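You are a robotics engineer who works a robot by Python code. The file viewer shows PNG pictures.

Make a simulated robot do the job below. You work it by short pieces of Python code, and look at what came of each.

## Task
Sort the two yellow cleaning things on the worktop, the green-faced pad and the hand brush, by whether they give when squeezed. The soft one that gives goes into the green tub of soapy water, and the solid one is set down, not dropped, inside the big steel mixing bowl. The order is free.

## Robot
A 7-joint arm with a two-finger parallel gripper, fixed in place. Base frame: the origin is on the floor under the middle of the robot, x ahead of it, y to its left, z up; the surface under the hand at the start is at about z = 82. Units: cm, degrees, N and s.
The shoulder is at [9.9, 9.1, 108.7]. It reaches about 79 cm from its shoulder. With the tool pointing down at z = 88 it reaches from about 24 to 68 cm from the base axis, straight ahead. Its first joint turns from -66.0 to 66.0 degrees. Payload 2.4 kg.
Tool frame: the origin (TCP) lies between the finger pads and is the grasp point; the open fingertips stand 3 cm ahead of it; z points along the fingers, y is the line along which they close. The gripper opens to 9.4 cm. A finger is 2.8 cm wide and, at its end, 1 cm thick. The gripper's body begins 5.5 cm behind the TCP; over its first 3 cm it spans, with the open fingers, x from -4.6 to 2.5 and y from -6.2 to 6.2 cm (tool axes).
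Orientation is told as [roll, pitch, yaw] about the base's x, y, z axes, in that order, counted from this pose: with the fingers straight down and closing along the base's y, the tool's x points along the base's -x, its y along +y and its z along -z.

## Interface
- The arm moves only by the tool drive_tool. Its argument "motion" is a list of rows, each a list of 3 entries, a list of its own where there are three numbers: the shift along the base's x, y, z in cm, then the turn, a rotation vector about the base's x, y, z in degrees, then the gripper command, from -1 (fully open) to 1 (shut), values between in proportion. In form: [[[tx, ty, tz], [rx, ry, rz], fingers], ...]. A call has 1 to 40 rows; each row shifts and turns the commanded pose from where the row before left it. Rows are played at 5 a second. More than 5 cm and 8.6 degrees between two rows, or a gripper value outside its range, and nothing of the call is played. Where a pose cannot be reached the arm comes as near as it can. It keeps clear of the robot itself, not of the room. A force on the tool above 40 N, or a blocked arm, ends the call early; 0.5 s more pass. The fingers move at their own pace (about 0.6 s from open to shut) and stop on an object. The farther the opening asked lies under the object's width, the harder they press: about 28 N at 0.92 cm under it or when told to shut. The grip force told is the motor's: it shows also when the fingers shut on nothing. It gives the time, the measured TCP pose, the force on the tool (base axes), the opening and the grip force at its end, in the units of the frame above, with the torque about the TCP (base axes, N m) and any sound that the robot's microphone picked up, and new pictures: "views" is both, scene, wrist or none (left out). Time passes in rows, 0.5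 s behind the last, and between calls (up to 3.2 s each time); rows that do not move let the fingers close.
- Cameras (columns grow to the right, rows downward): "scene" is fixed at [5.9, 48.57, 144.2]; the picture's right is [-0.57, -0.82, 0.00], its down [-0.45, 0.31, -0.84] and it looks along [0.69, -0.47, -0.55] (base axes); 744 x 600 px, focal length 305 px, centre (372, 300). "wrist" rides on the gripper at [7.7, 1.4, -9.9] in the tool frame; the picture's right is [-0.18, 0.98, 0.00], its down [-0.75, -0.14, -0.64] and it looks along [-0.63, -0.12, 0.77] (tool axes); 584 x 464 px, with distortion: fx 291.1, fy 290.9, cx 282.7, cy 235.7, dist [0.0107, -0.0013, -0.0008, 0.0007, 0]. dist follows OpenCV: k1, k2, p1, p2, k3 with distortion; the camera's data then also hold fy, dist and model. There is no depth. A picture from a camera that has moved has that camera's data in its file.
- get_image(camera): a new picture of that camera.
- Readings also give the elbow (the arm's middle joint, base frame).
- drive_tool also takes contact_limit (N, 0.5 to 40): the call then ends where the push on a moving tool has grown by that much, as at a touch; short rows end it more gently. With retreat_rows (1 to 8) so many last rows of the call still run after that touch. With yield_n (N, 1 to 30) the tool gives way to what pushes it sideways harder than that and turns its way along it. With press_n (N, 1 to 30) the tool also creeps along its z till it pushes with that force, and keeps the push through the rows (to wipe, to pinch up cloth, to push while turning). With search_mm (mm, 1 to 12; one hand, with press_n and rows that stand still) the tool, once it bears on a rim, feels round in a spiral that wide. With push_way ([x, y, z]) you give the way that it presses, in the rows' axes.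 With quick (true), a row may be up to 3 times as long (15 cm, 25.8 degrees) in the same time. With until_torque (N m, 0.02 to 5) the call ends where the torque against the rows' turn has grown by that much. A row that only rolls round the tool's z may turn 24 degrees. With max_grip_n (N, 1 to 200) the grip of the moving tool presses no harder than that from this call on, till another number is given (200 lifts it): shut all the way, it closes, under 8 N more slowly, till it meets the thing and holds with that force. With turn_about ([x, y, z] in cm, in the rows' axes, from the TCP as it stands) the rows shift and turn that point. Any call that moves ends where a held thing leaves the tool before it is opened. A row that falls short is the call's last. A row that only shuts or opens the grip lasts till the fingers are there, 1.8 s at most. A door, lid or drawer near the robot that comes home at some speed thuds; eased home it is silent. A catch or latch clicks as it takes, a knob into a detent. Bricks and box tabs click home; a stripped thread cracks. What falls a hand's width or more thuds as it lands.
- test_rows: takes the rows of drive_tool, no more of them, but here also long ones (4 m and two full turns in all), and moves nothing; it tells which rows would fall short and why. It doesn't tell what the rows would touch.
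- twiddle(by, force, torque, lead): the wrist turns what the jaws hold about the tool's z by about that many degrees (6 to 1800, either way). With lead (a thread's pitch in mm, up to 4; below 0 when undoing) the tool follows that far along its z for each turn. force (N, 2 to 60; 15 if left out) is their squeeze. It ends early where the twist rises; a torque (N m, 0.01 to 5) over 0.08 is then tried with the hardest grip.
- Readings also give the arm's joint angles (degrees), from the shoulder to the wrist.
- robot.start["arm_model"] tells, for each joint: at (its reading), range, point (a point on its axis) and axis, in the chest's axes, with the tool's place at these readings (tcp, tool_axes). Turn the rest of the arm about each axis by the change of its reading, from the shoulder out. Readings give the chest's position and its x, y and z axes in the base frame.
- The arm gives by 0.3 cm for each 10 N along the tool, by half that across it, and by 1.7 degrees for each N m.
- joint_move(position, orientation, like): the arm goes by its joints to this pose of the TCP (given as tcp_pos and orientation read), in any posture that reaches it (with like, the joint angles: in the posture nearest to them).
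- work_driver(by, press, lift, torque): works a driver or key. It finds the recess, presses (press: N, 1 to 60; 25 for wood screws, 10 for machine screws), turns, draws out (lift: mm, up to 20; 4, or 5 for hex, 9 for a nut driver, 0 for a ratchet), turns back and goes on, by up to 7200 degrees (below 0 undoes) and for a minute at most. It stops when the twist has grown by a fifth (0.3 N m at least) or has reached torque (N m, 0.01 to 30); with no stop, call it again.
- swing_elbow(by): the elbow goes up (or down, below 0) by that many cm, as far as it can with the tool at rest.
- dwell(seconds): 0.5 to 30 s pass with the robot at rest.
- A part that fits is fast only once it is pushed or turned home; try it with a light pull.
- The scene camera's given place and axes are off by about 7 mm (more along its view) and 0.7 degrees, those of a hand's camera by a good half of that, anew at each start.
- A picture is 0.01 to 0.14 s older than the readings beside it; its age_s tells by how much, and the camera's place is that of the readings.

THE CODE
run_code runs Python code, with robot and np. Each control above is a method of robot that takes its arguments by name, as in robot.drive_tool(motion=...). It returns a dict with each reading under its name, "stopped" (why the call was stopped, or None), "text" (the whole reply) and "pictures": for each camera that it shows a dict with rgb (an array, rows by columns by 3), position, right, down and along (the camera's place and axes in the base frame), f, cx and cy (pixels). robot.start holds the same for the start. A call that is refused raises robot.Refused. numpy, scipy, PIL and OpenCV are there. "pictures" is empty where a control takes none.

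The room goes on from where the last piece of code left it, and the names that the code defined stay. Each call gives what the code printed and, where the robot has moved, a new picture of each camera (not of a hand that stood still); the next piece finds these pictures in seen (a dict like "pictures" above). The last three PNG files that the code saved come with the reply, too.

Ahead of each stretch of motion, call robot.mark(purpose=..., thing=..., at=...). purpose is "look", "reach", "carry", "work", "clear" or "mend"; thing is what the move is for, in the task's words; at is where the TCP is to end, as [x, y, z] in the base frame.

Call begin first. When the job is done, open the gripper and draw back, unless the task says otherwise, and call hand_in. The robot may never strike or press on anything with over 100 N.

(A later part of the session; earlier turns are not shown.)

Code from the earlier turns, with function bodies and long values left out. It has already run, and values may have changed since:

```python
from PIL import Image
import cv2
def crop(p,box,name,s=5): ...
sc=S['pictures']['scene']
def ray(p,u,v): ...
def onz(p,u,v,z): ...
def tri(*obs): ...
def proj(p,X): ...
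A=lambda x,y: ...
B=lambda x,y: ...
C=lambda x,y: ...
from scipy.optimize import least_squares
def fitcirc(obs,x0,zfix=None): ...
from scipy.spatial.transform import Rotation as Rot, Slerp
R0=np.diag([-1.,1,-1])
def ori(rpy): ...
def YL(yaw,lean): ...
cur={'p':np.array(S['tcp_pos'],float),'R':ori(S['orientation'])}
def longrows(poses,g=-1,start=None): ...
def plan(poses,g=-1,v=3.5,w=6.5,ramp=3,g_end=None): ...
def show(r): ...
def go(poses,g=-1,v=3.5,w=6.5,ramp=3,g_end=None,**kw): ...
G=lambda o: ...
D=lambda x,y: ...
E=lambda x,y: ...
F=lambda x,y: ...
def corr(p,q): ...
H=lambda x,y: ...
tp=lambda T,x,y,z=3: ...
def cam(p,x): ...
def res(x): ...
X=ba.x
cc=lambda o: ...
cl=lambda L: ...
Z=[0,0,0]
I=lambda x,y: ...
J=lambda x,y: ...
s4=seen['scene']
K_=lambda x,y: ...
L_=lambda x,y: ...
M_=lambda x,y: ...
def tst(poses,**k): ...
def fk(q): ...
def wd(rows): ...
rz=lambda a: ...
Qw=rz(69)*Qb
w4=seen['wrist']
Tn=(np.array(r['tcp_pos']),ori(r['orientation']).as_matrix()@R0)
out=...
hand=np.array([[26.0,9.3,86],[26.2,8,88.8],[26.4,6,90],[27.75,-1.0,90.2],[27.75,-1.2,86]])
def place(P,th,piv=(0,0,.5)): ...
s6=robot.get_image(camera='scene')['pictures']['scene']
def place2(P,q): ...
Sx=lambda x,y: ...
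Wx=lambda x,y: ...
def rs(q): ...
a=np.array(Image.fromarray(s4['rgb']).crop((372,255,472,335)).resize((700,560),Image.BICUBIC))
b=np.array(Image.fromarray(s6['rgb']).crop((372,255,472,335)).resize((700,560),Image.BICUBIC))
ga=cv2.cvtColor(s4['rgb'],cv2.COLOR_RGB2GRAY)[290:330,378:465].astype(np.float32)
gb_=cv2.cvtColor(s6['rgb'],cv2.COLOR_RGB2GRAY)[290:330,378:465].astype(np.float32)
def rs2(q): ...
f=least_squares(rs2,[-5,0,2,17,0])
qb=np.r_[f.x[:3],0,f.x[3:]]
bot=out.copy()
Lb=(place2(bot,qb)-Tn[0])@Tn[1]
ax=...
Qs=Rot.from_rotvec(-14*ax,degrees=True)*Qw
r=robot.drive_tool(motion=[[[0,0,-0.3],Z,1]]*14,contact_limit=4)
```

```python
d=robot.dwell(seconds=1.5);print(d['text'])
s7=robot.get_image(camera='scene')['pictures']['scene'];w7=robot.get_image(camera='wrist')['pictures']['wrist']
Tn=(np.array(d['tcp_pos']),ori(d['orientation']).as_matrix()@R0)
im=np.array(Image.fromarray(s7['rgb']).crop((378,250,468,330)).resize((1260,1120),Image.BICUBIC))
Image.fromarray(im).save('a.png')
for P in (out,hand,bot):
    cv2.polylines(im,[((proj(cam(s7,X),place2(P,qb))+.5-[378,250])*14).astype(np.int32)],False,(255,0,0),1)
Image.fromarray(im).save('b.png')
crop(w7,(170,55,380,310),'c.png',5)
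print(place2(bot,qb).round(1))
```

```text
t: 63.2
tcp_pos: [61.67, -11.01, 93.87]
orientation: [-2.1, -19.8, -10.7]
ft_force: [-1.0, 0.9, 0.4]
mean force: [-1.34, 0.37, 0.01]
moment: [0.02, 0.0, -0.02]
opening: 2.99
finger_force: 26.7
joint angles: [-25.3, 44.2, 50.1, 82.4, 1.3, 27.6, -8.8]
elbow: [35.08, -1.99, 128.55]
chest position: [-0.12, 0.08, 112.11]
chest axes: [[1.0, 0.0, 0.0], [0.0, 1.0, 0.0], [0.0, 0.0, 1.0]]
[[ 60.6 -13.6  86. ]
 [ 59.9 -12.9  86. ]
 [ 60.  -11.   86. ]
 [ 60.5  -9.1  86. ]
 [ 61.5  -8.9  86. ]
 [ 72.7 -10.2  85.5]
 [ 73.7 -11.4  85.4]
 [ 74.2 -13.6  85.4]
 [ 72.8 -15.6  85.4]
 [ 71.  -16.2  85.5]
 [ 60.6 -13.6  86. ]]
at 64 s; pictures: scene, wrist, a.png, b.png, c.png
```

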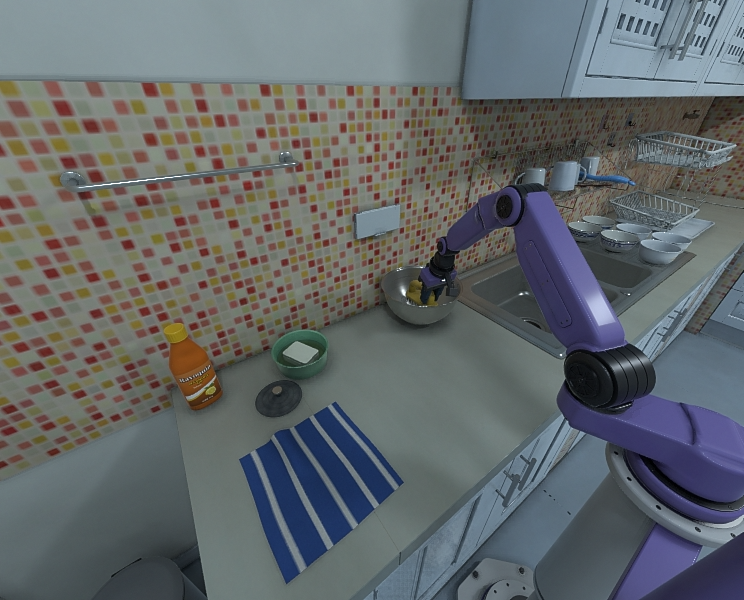

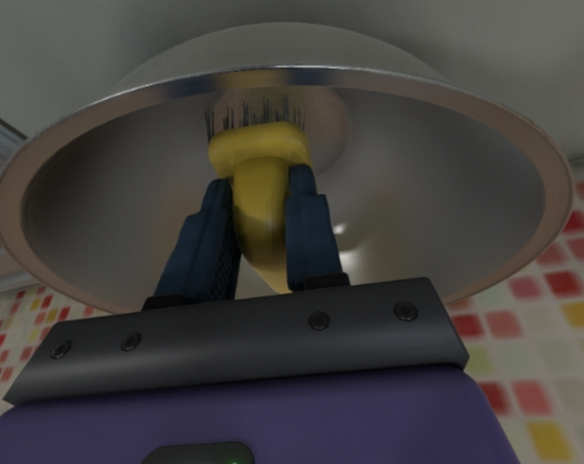

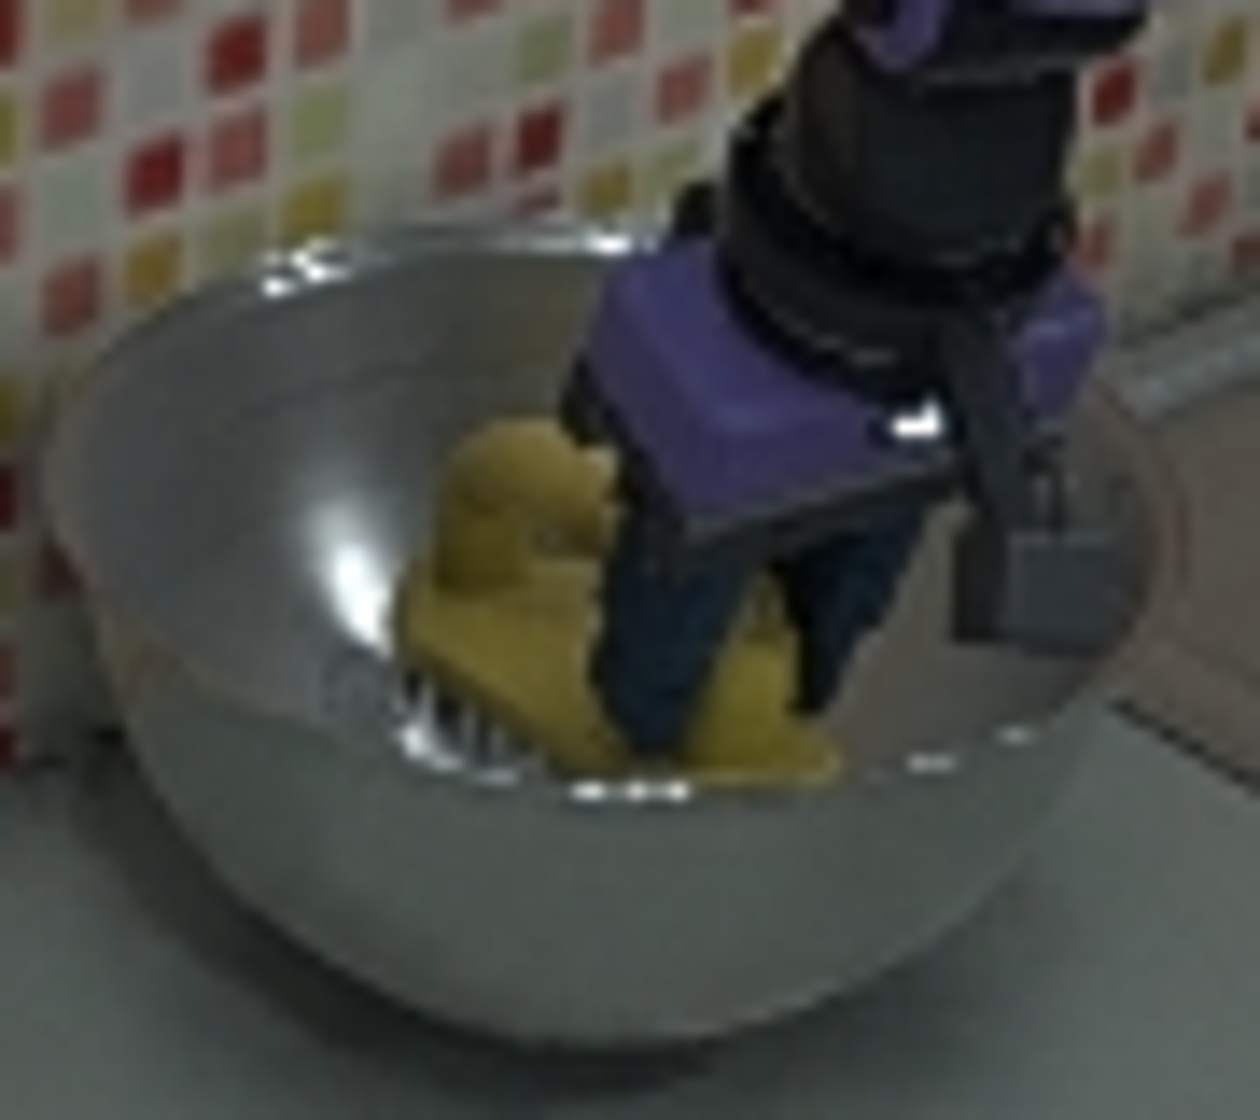

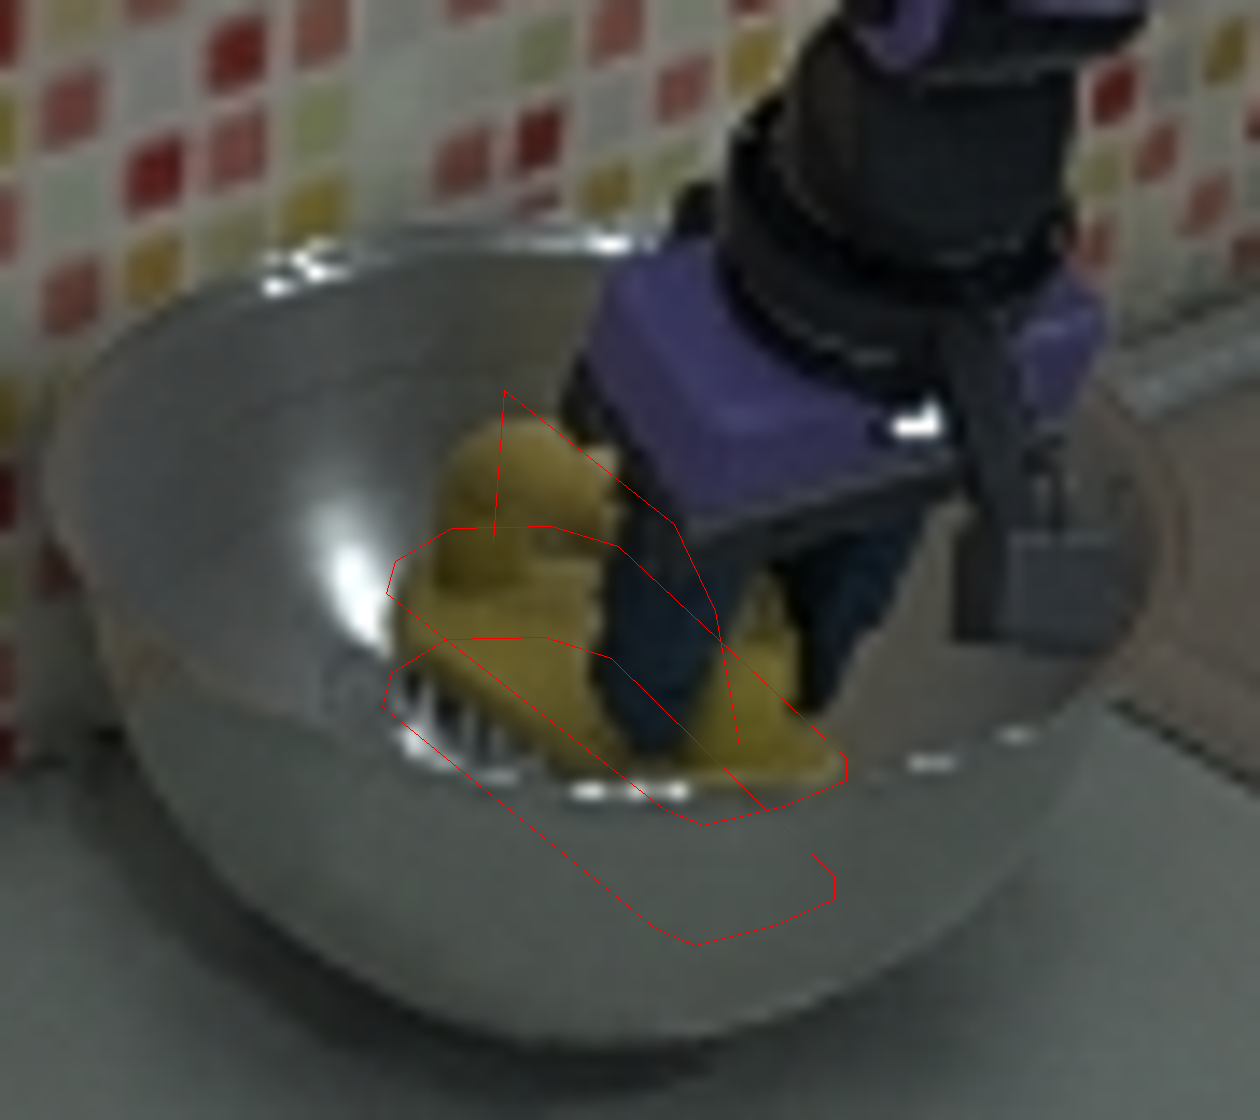

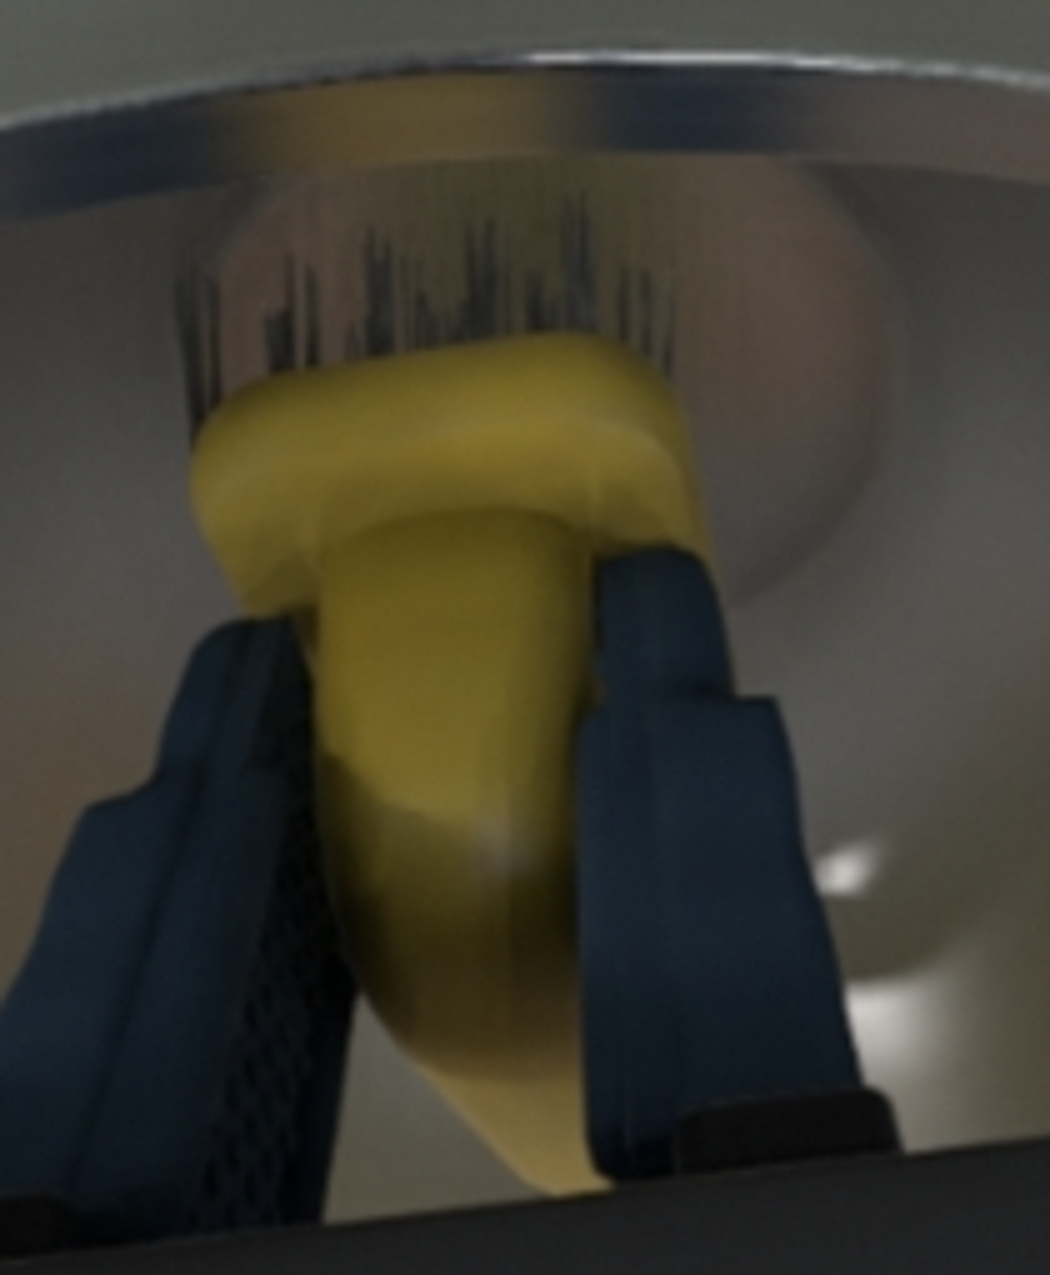

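```python
sil=[M_(165,440),M_(190,520),M_(235,600),M_(300,665),M_(380,715),M_(470,752),M_(570,768),M_(670,755),M_(770,710),M_(860,635),M_(920,560),M_(960,495)]
sil2=[L_(590,175),L_(500,225),L_(410,300),L_(340,390),L_(280,490),L_(235,610),L_(228,720),L_(262,850)]
c=np.array([67.4,-12.2])
for z in np.arange(82,92,0.75):
    print(round(z,2),round(min(np.linalg.norm(onz(*o_,z)[:2]-c) for o_ in sil),2),round(min(np.linalg.norm(onz(*o_,z)[:2]-c) for o_ in sil2),2))
for uv in ((208,108),(228,106),(245,100),(267,98),(286,94),(303,110)):
    print([onz(*cc((w7,*uv)),z).round(1) for z in (85.5,86)])
for z in (85,85.5,86,86.5): print(onz(*cc((s7,378+330/14-.5,250+710/14-.5)),z).round(1))
ga=cv2.cvtColor(s4['rgb'],cv2.COLOR_RGB2GRAY)[305:330,378:455].astype(np.float32);gb_=cv2.cvtColor(s7['rgb'],cv2.COLOR_RGB2GRAY)[305:330,378:455].astype(np.float32)
print('bowl shift px',cv2.phaseCorrelate(ga,gb_))
```

```text
82.0 5.95 6.14
82.75 6.88 6.96
83.5 7.74 7.84
84.25 8.47 8.58
85.0 9.07 9.29
85.75 9.66 10.02
86.5 9.95 10.43
87.25 10.33 11.07
88.0 10.82 11.24
88.75 10.99 11.62
89.5 11.25 12.18
90.25 11.62 11.91
91.0 11.73 12.05
91.75 11.96 12.6
[array([ 60.6, -13.8,  85.5]), array([ 60.3, -13.5,  86. ])]
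[array([ 60.9, -12.7,  85.5]), array([ 60.6, -12.5,  86. ])]
[array([ 60.9, -11.6,  85.5]), array([ 60.6, -11.4,  86. ])]
[array([ 61.3, -10.4,  85.5]), array([ 60.9, -10.3,  86. ])]
[array([61.4, -9.4, 85.5]), array([61.1, -9.3, 86. ])]
[array([62.7, -8.8, 85.5]), array([62.4, -8.7, 86. ])]
[73.8 -9.5 85. ]
[73.3 -9.  85.5]
[72.7 -8.5 86. ]
[72.1 -8.  86.5]
bowl shift px ((2.883145889450212, -0.02864064924427545), 0.13938794612884522)
at 64 s; pictures: none, as the robot has not moved
```

```python
hd=rz(-11).apply([1,0,0])
rows=[[(-0.28*hd+[0,0,-0.2]).tolist(),Z,1]]*4+[[(-0.04*hd+[0,0,-0.25]).tolist(),Z,1]]*10
robot.mark(purpose='carry',thing='set the hand brush down in the steel bowl',at=[60.4,-10.8,91.8])
r=robot.drive_tool(motion=rows,contact_limit=3.5);show(r)
d=robot.dwell(seconds=1);show(d)
```

```text
{'stopped': "stopped in row 7: the force on the tool changed by as much as was asked; the commanded pose now lies on the row's line, as far along as the tool got", 't': 66.5, 'tcp_pos': [60.75, -10.68, 92.65], 'orientation': [-2.3, -19.7, -10.7], 'ft_force': [0.2, -0.1, 0.6], 'moment': [0.02, -0.06, -0.03], 'opening': 2.99, 'finger_force': 26.8, 'joint angles': [-26.1, 45.2, 50.0, 85.6, 1.6, 24.5, -9.3], 'elbow': [34.83, -2.09, 128.37]}
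{'stopped': None, 't': 67.8, 'tcp_pos': [60.75, -10.68, 92.65], 'orientation': [-2.3, -19.7, -10.7], 'ft_force': [-0.2, 0.7, 0.5], 'moment': [0.03, -0.04, 0.0], 'opening': 2.99, 'finger_force': 26.7, 'joint angles': [-26.1, 45.2, 50.0, 85.6, 1.6, 24.5, -9.3], 'elbow': [34.83, -2.09, 128.37]}
mean force: [-0.1, -0.27, 0.15]
at 68 s; pictures: scene, wrist
```

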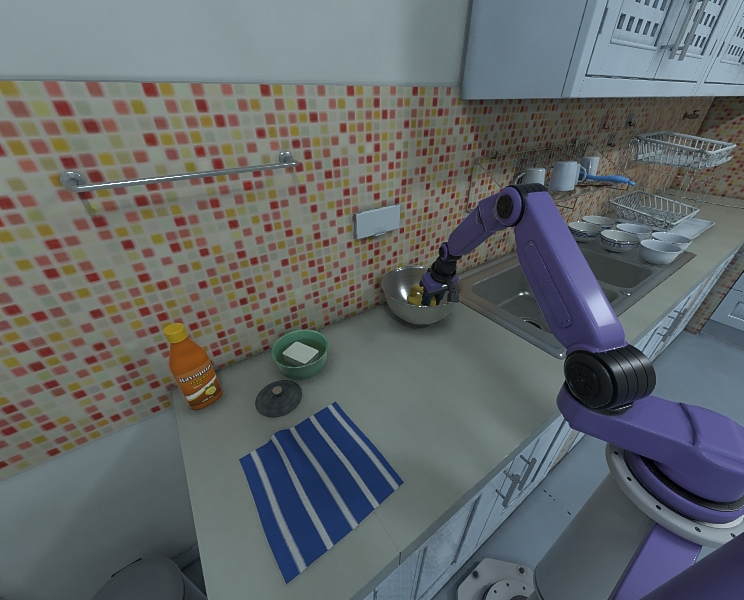

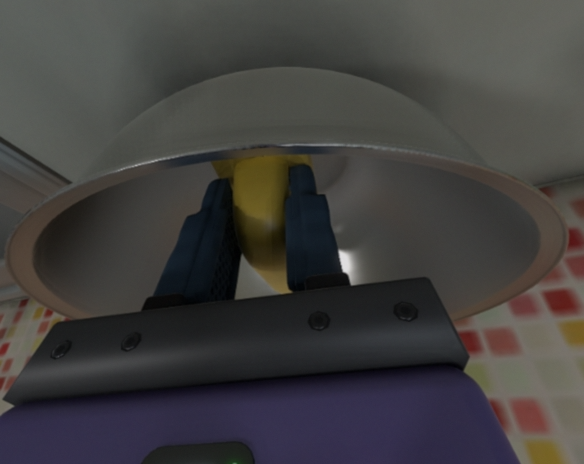

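```python
cur['p']=np.array(d['tcp_pos']);cur['R']=Qs
robot.mark(purpose='clear',thing='hand brush in the steel bowl',at=[52,-8,110])
r=robot.drive_tool(motion=[[Z,Z,G(3.6)],[Z,Z,G(6.2)]]);show(r);print(r['text'])
```

```text
{'stopped': None, 't': 69.8, 'tcp_pos': [60.77, -10.58, 92.75], 'orientation': [-2.2, -19.8, -10.7], 'ft_force': [0.9, -1.0, 0.1], 'moment': [0.01, -0.01, 0.0], 'opening': 6.17, 'finger_force': 0.1, 'joint angles': [-26.2, 45.2, 50.1, 85.6, 1.5, 24.5, -9.1], 'elbow': [34.64, -1.8, 128.49]}
mean force: [-0.32, -0.11, 0.18]
t: 69.8
tcp_pos: [60.77, -10.58, 92.75]
orientation: [-2.2, -19.8, -10.7]
ft_force: [0.9, -1.0, 0.1]
mean force: [-0.32, -0.11, 0.18]
moment: [0.01, -0.01, 0.0]
opening: 6.17
finger_force: 0.1
joint angles: [-26.2, 45.2, 50.1, 85.6, 1.5, 24.5, -9.1]
elbow: [34.64, -1.8, 128.49]
joints allow a turn about the tool's z of: [180.0, -180.0]
chest position: [-0.12, 0.08, 112.11]
chest axes: [[1.0, 0.0, 0.0], [0.0, 1.0, 0.0], [0.0, 0.0, 1.0]]
at 70 s; pictures: scene, wrist
```

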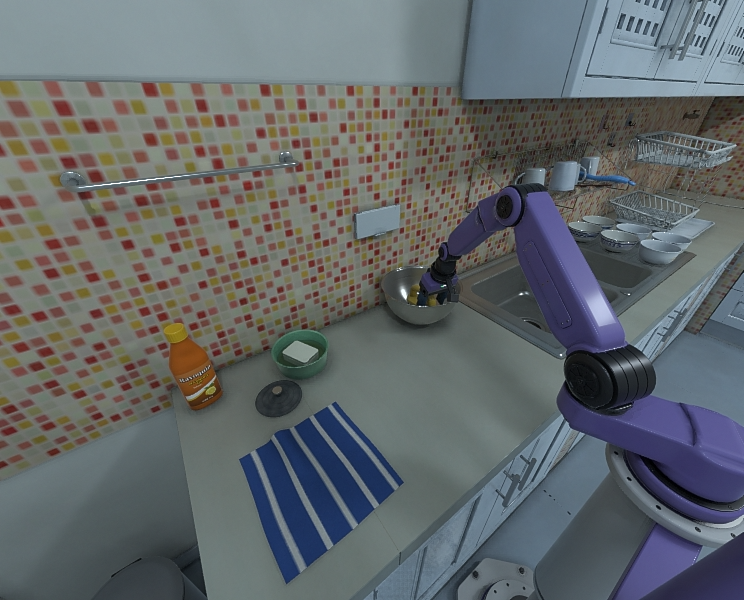

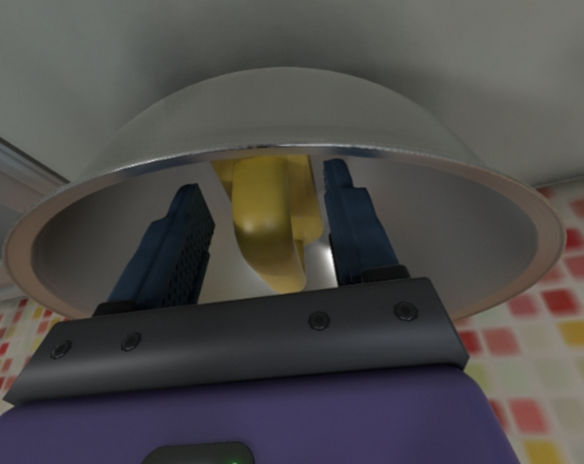

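```python
end=np.array([53,-8,112])
robot.mark(purpose='clear',thing='hand brush in the steel bowl',at=end.tolist())
r=go([((60.0,-10.5,100),Qs),(end,YL(-11,4))],g=G(6.2),g_end=-1,v=2.8,w=5,ramp=3)
```

```text
11 rows
{'stopped': None, 't': 73.4, 'tcp_pos': [52.9, -8.08, 112.12], 'orientation': [0.2, -4.0, -11.2], 'ft_force': [-0.1, -0.3, 0.8], 'moment': [-0.03, -0.01, -0.05], 'opening': 9.38, 'finger_force': 0.2, 'joint angles': [-22.2, 40.5, 25.1, 82.1, 0.8, 68.8, -7.3], 'elbow': [26.32, 0.06, 137.18]}
at 74 s; pictures: scene, wrist
```

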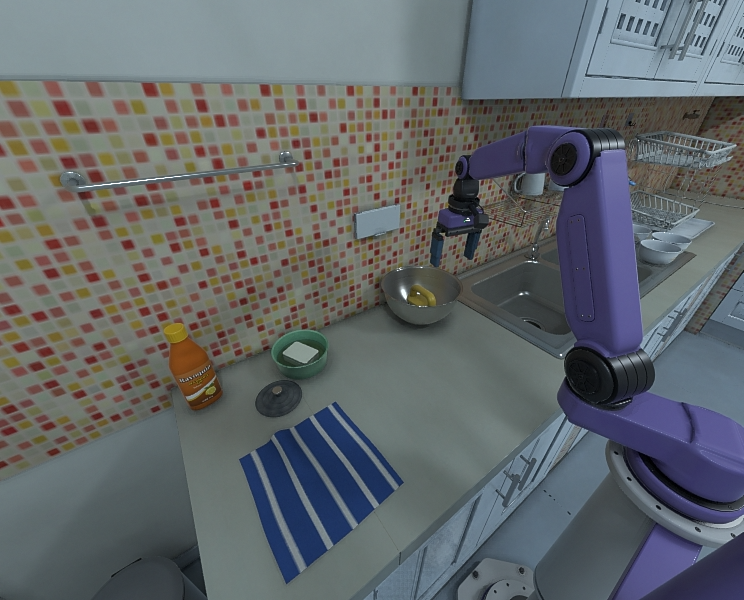

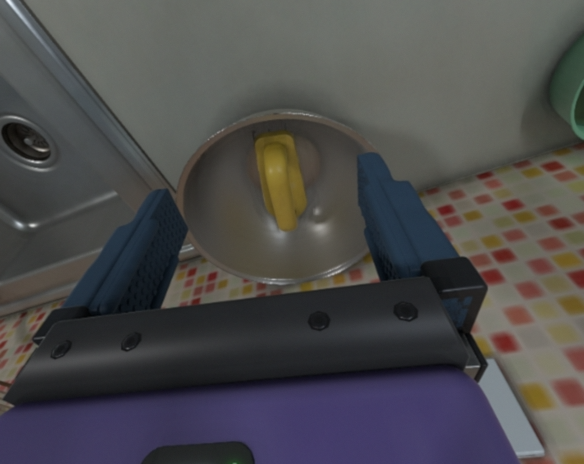

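```python
box=(150,250,480,600)
a=Image.fromarray(sc['rgb']).crop(box).resize((825,875),Image.BICUBIC);b=Image.fromarray(seen['scene']['rgb']).crop(box).resize((825,875),Image.BICUBIC)
Image.fromarray(np.hstack([np.array(a),np.array(b)])).save('a.png')
crop(seen['scene'],(255,255,475,395),'b.png',6)
```

```text
at 74 s; pictures: a.png, b.png
```

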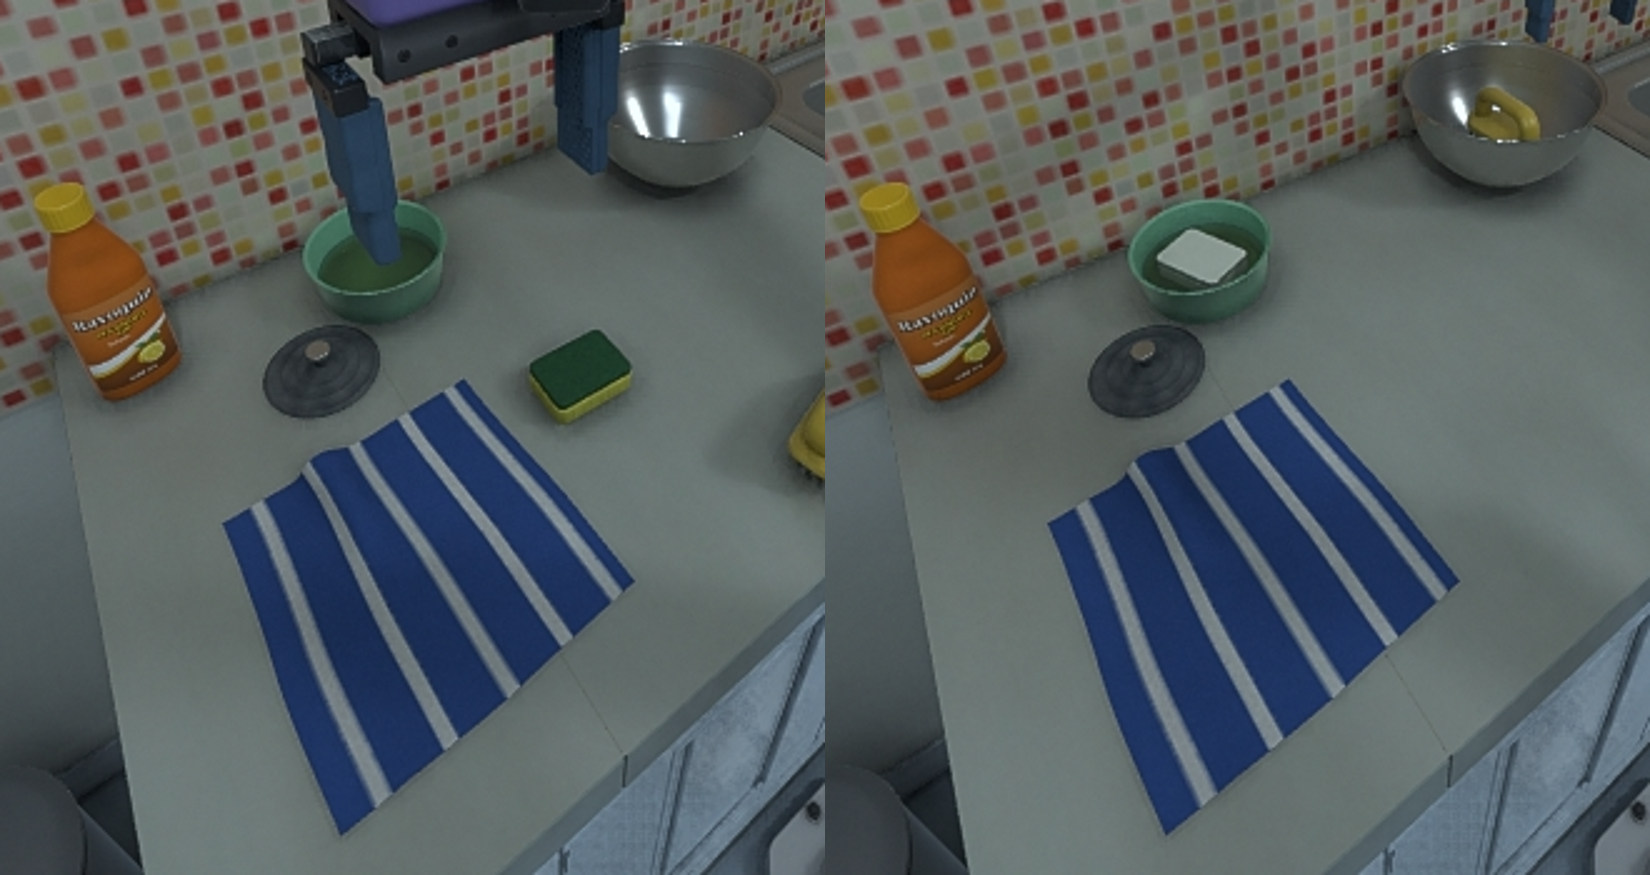

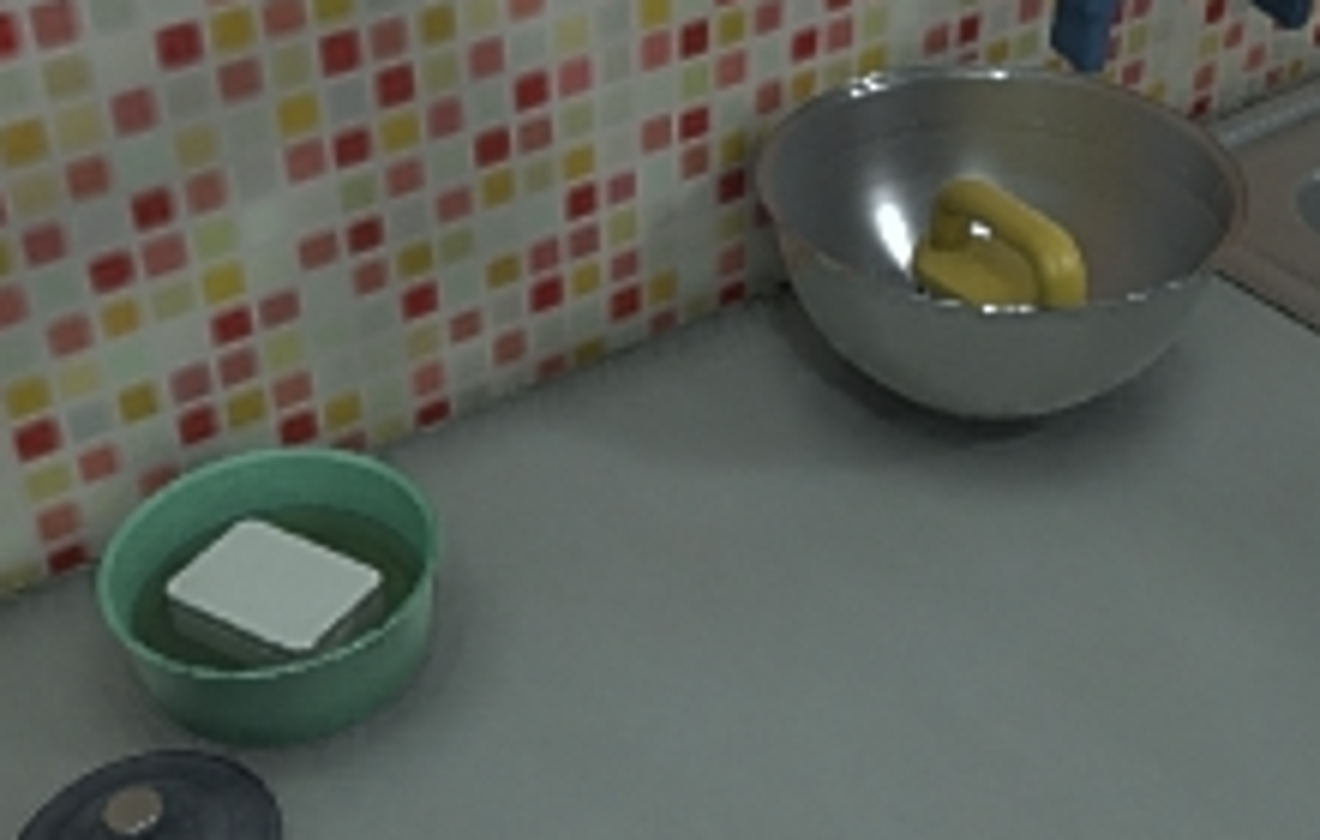

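Request:
hand_in()

```text
Handed in.
```

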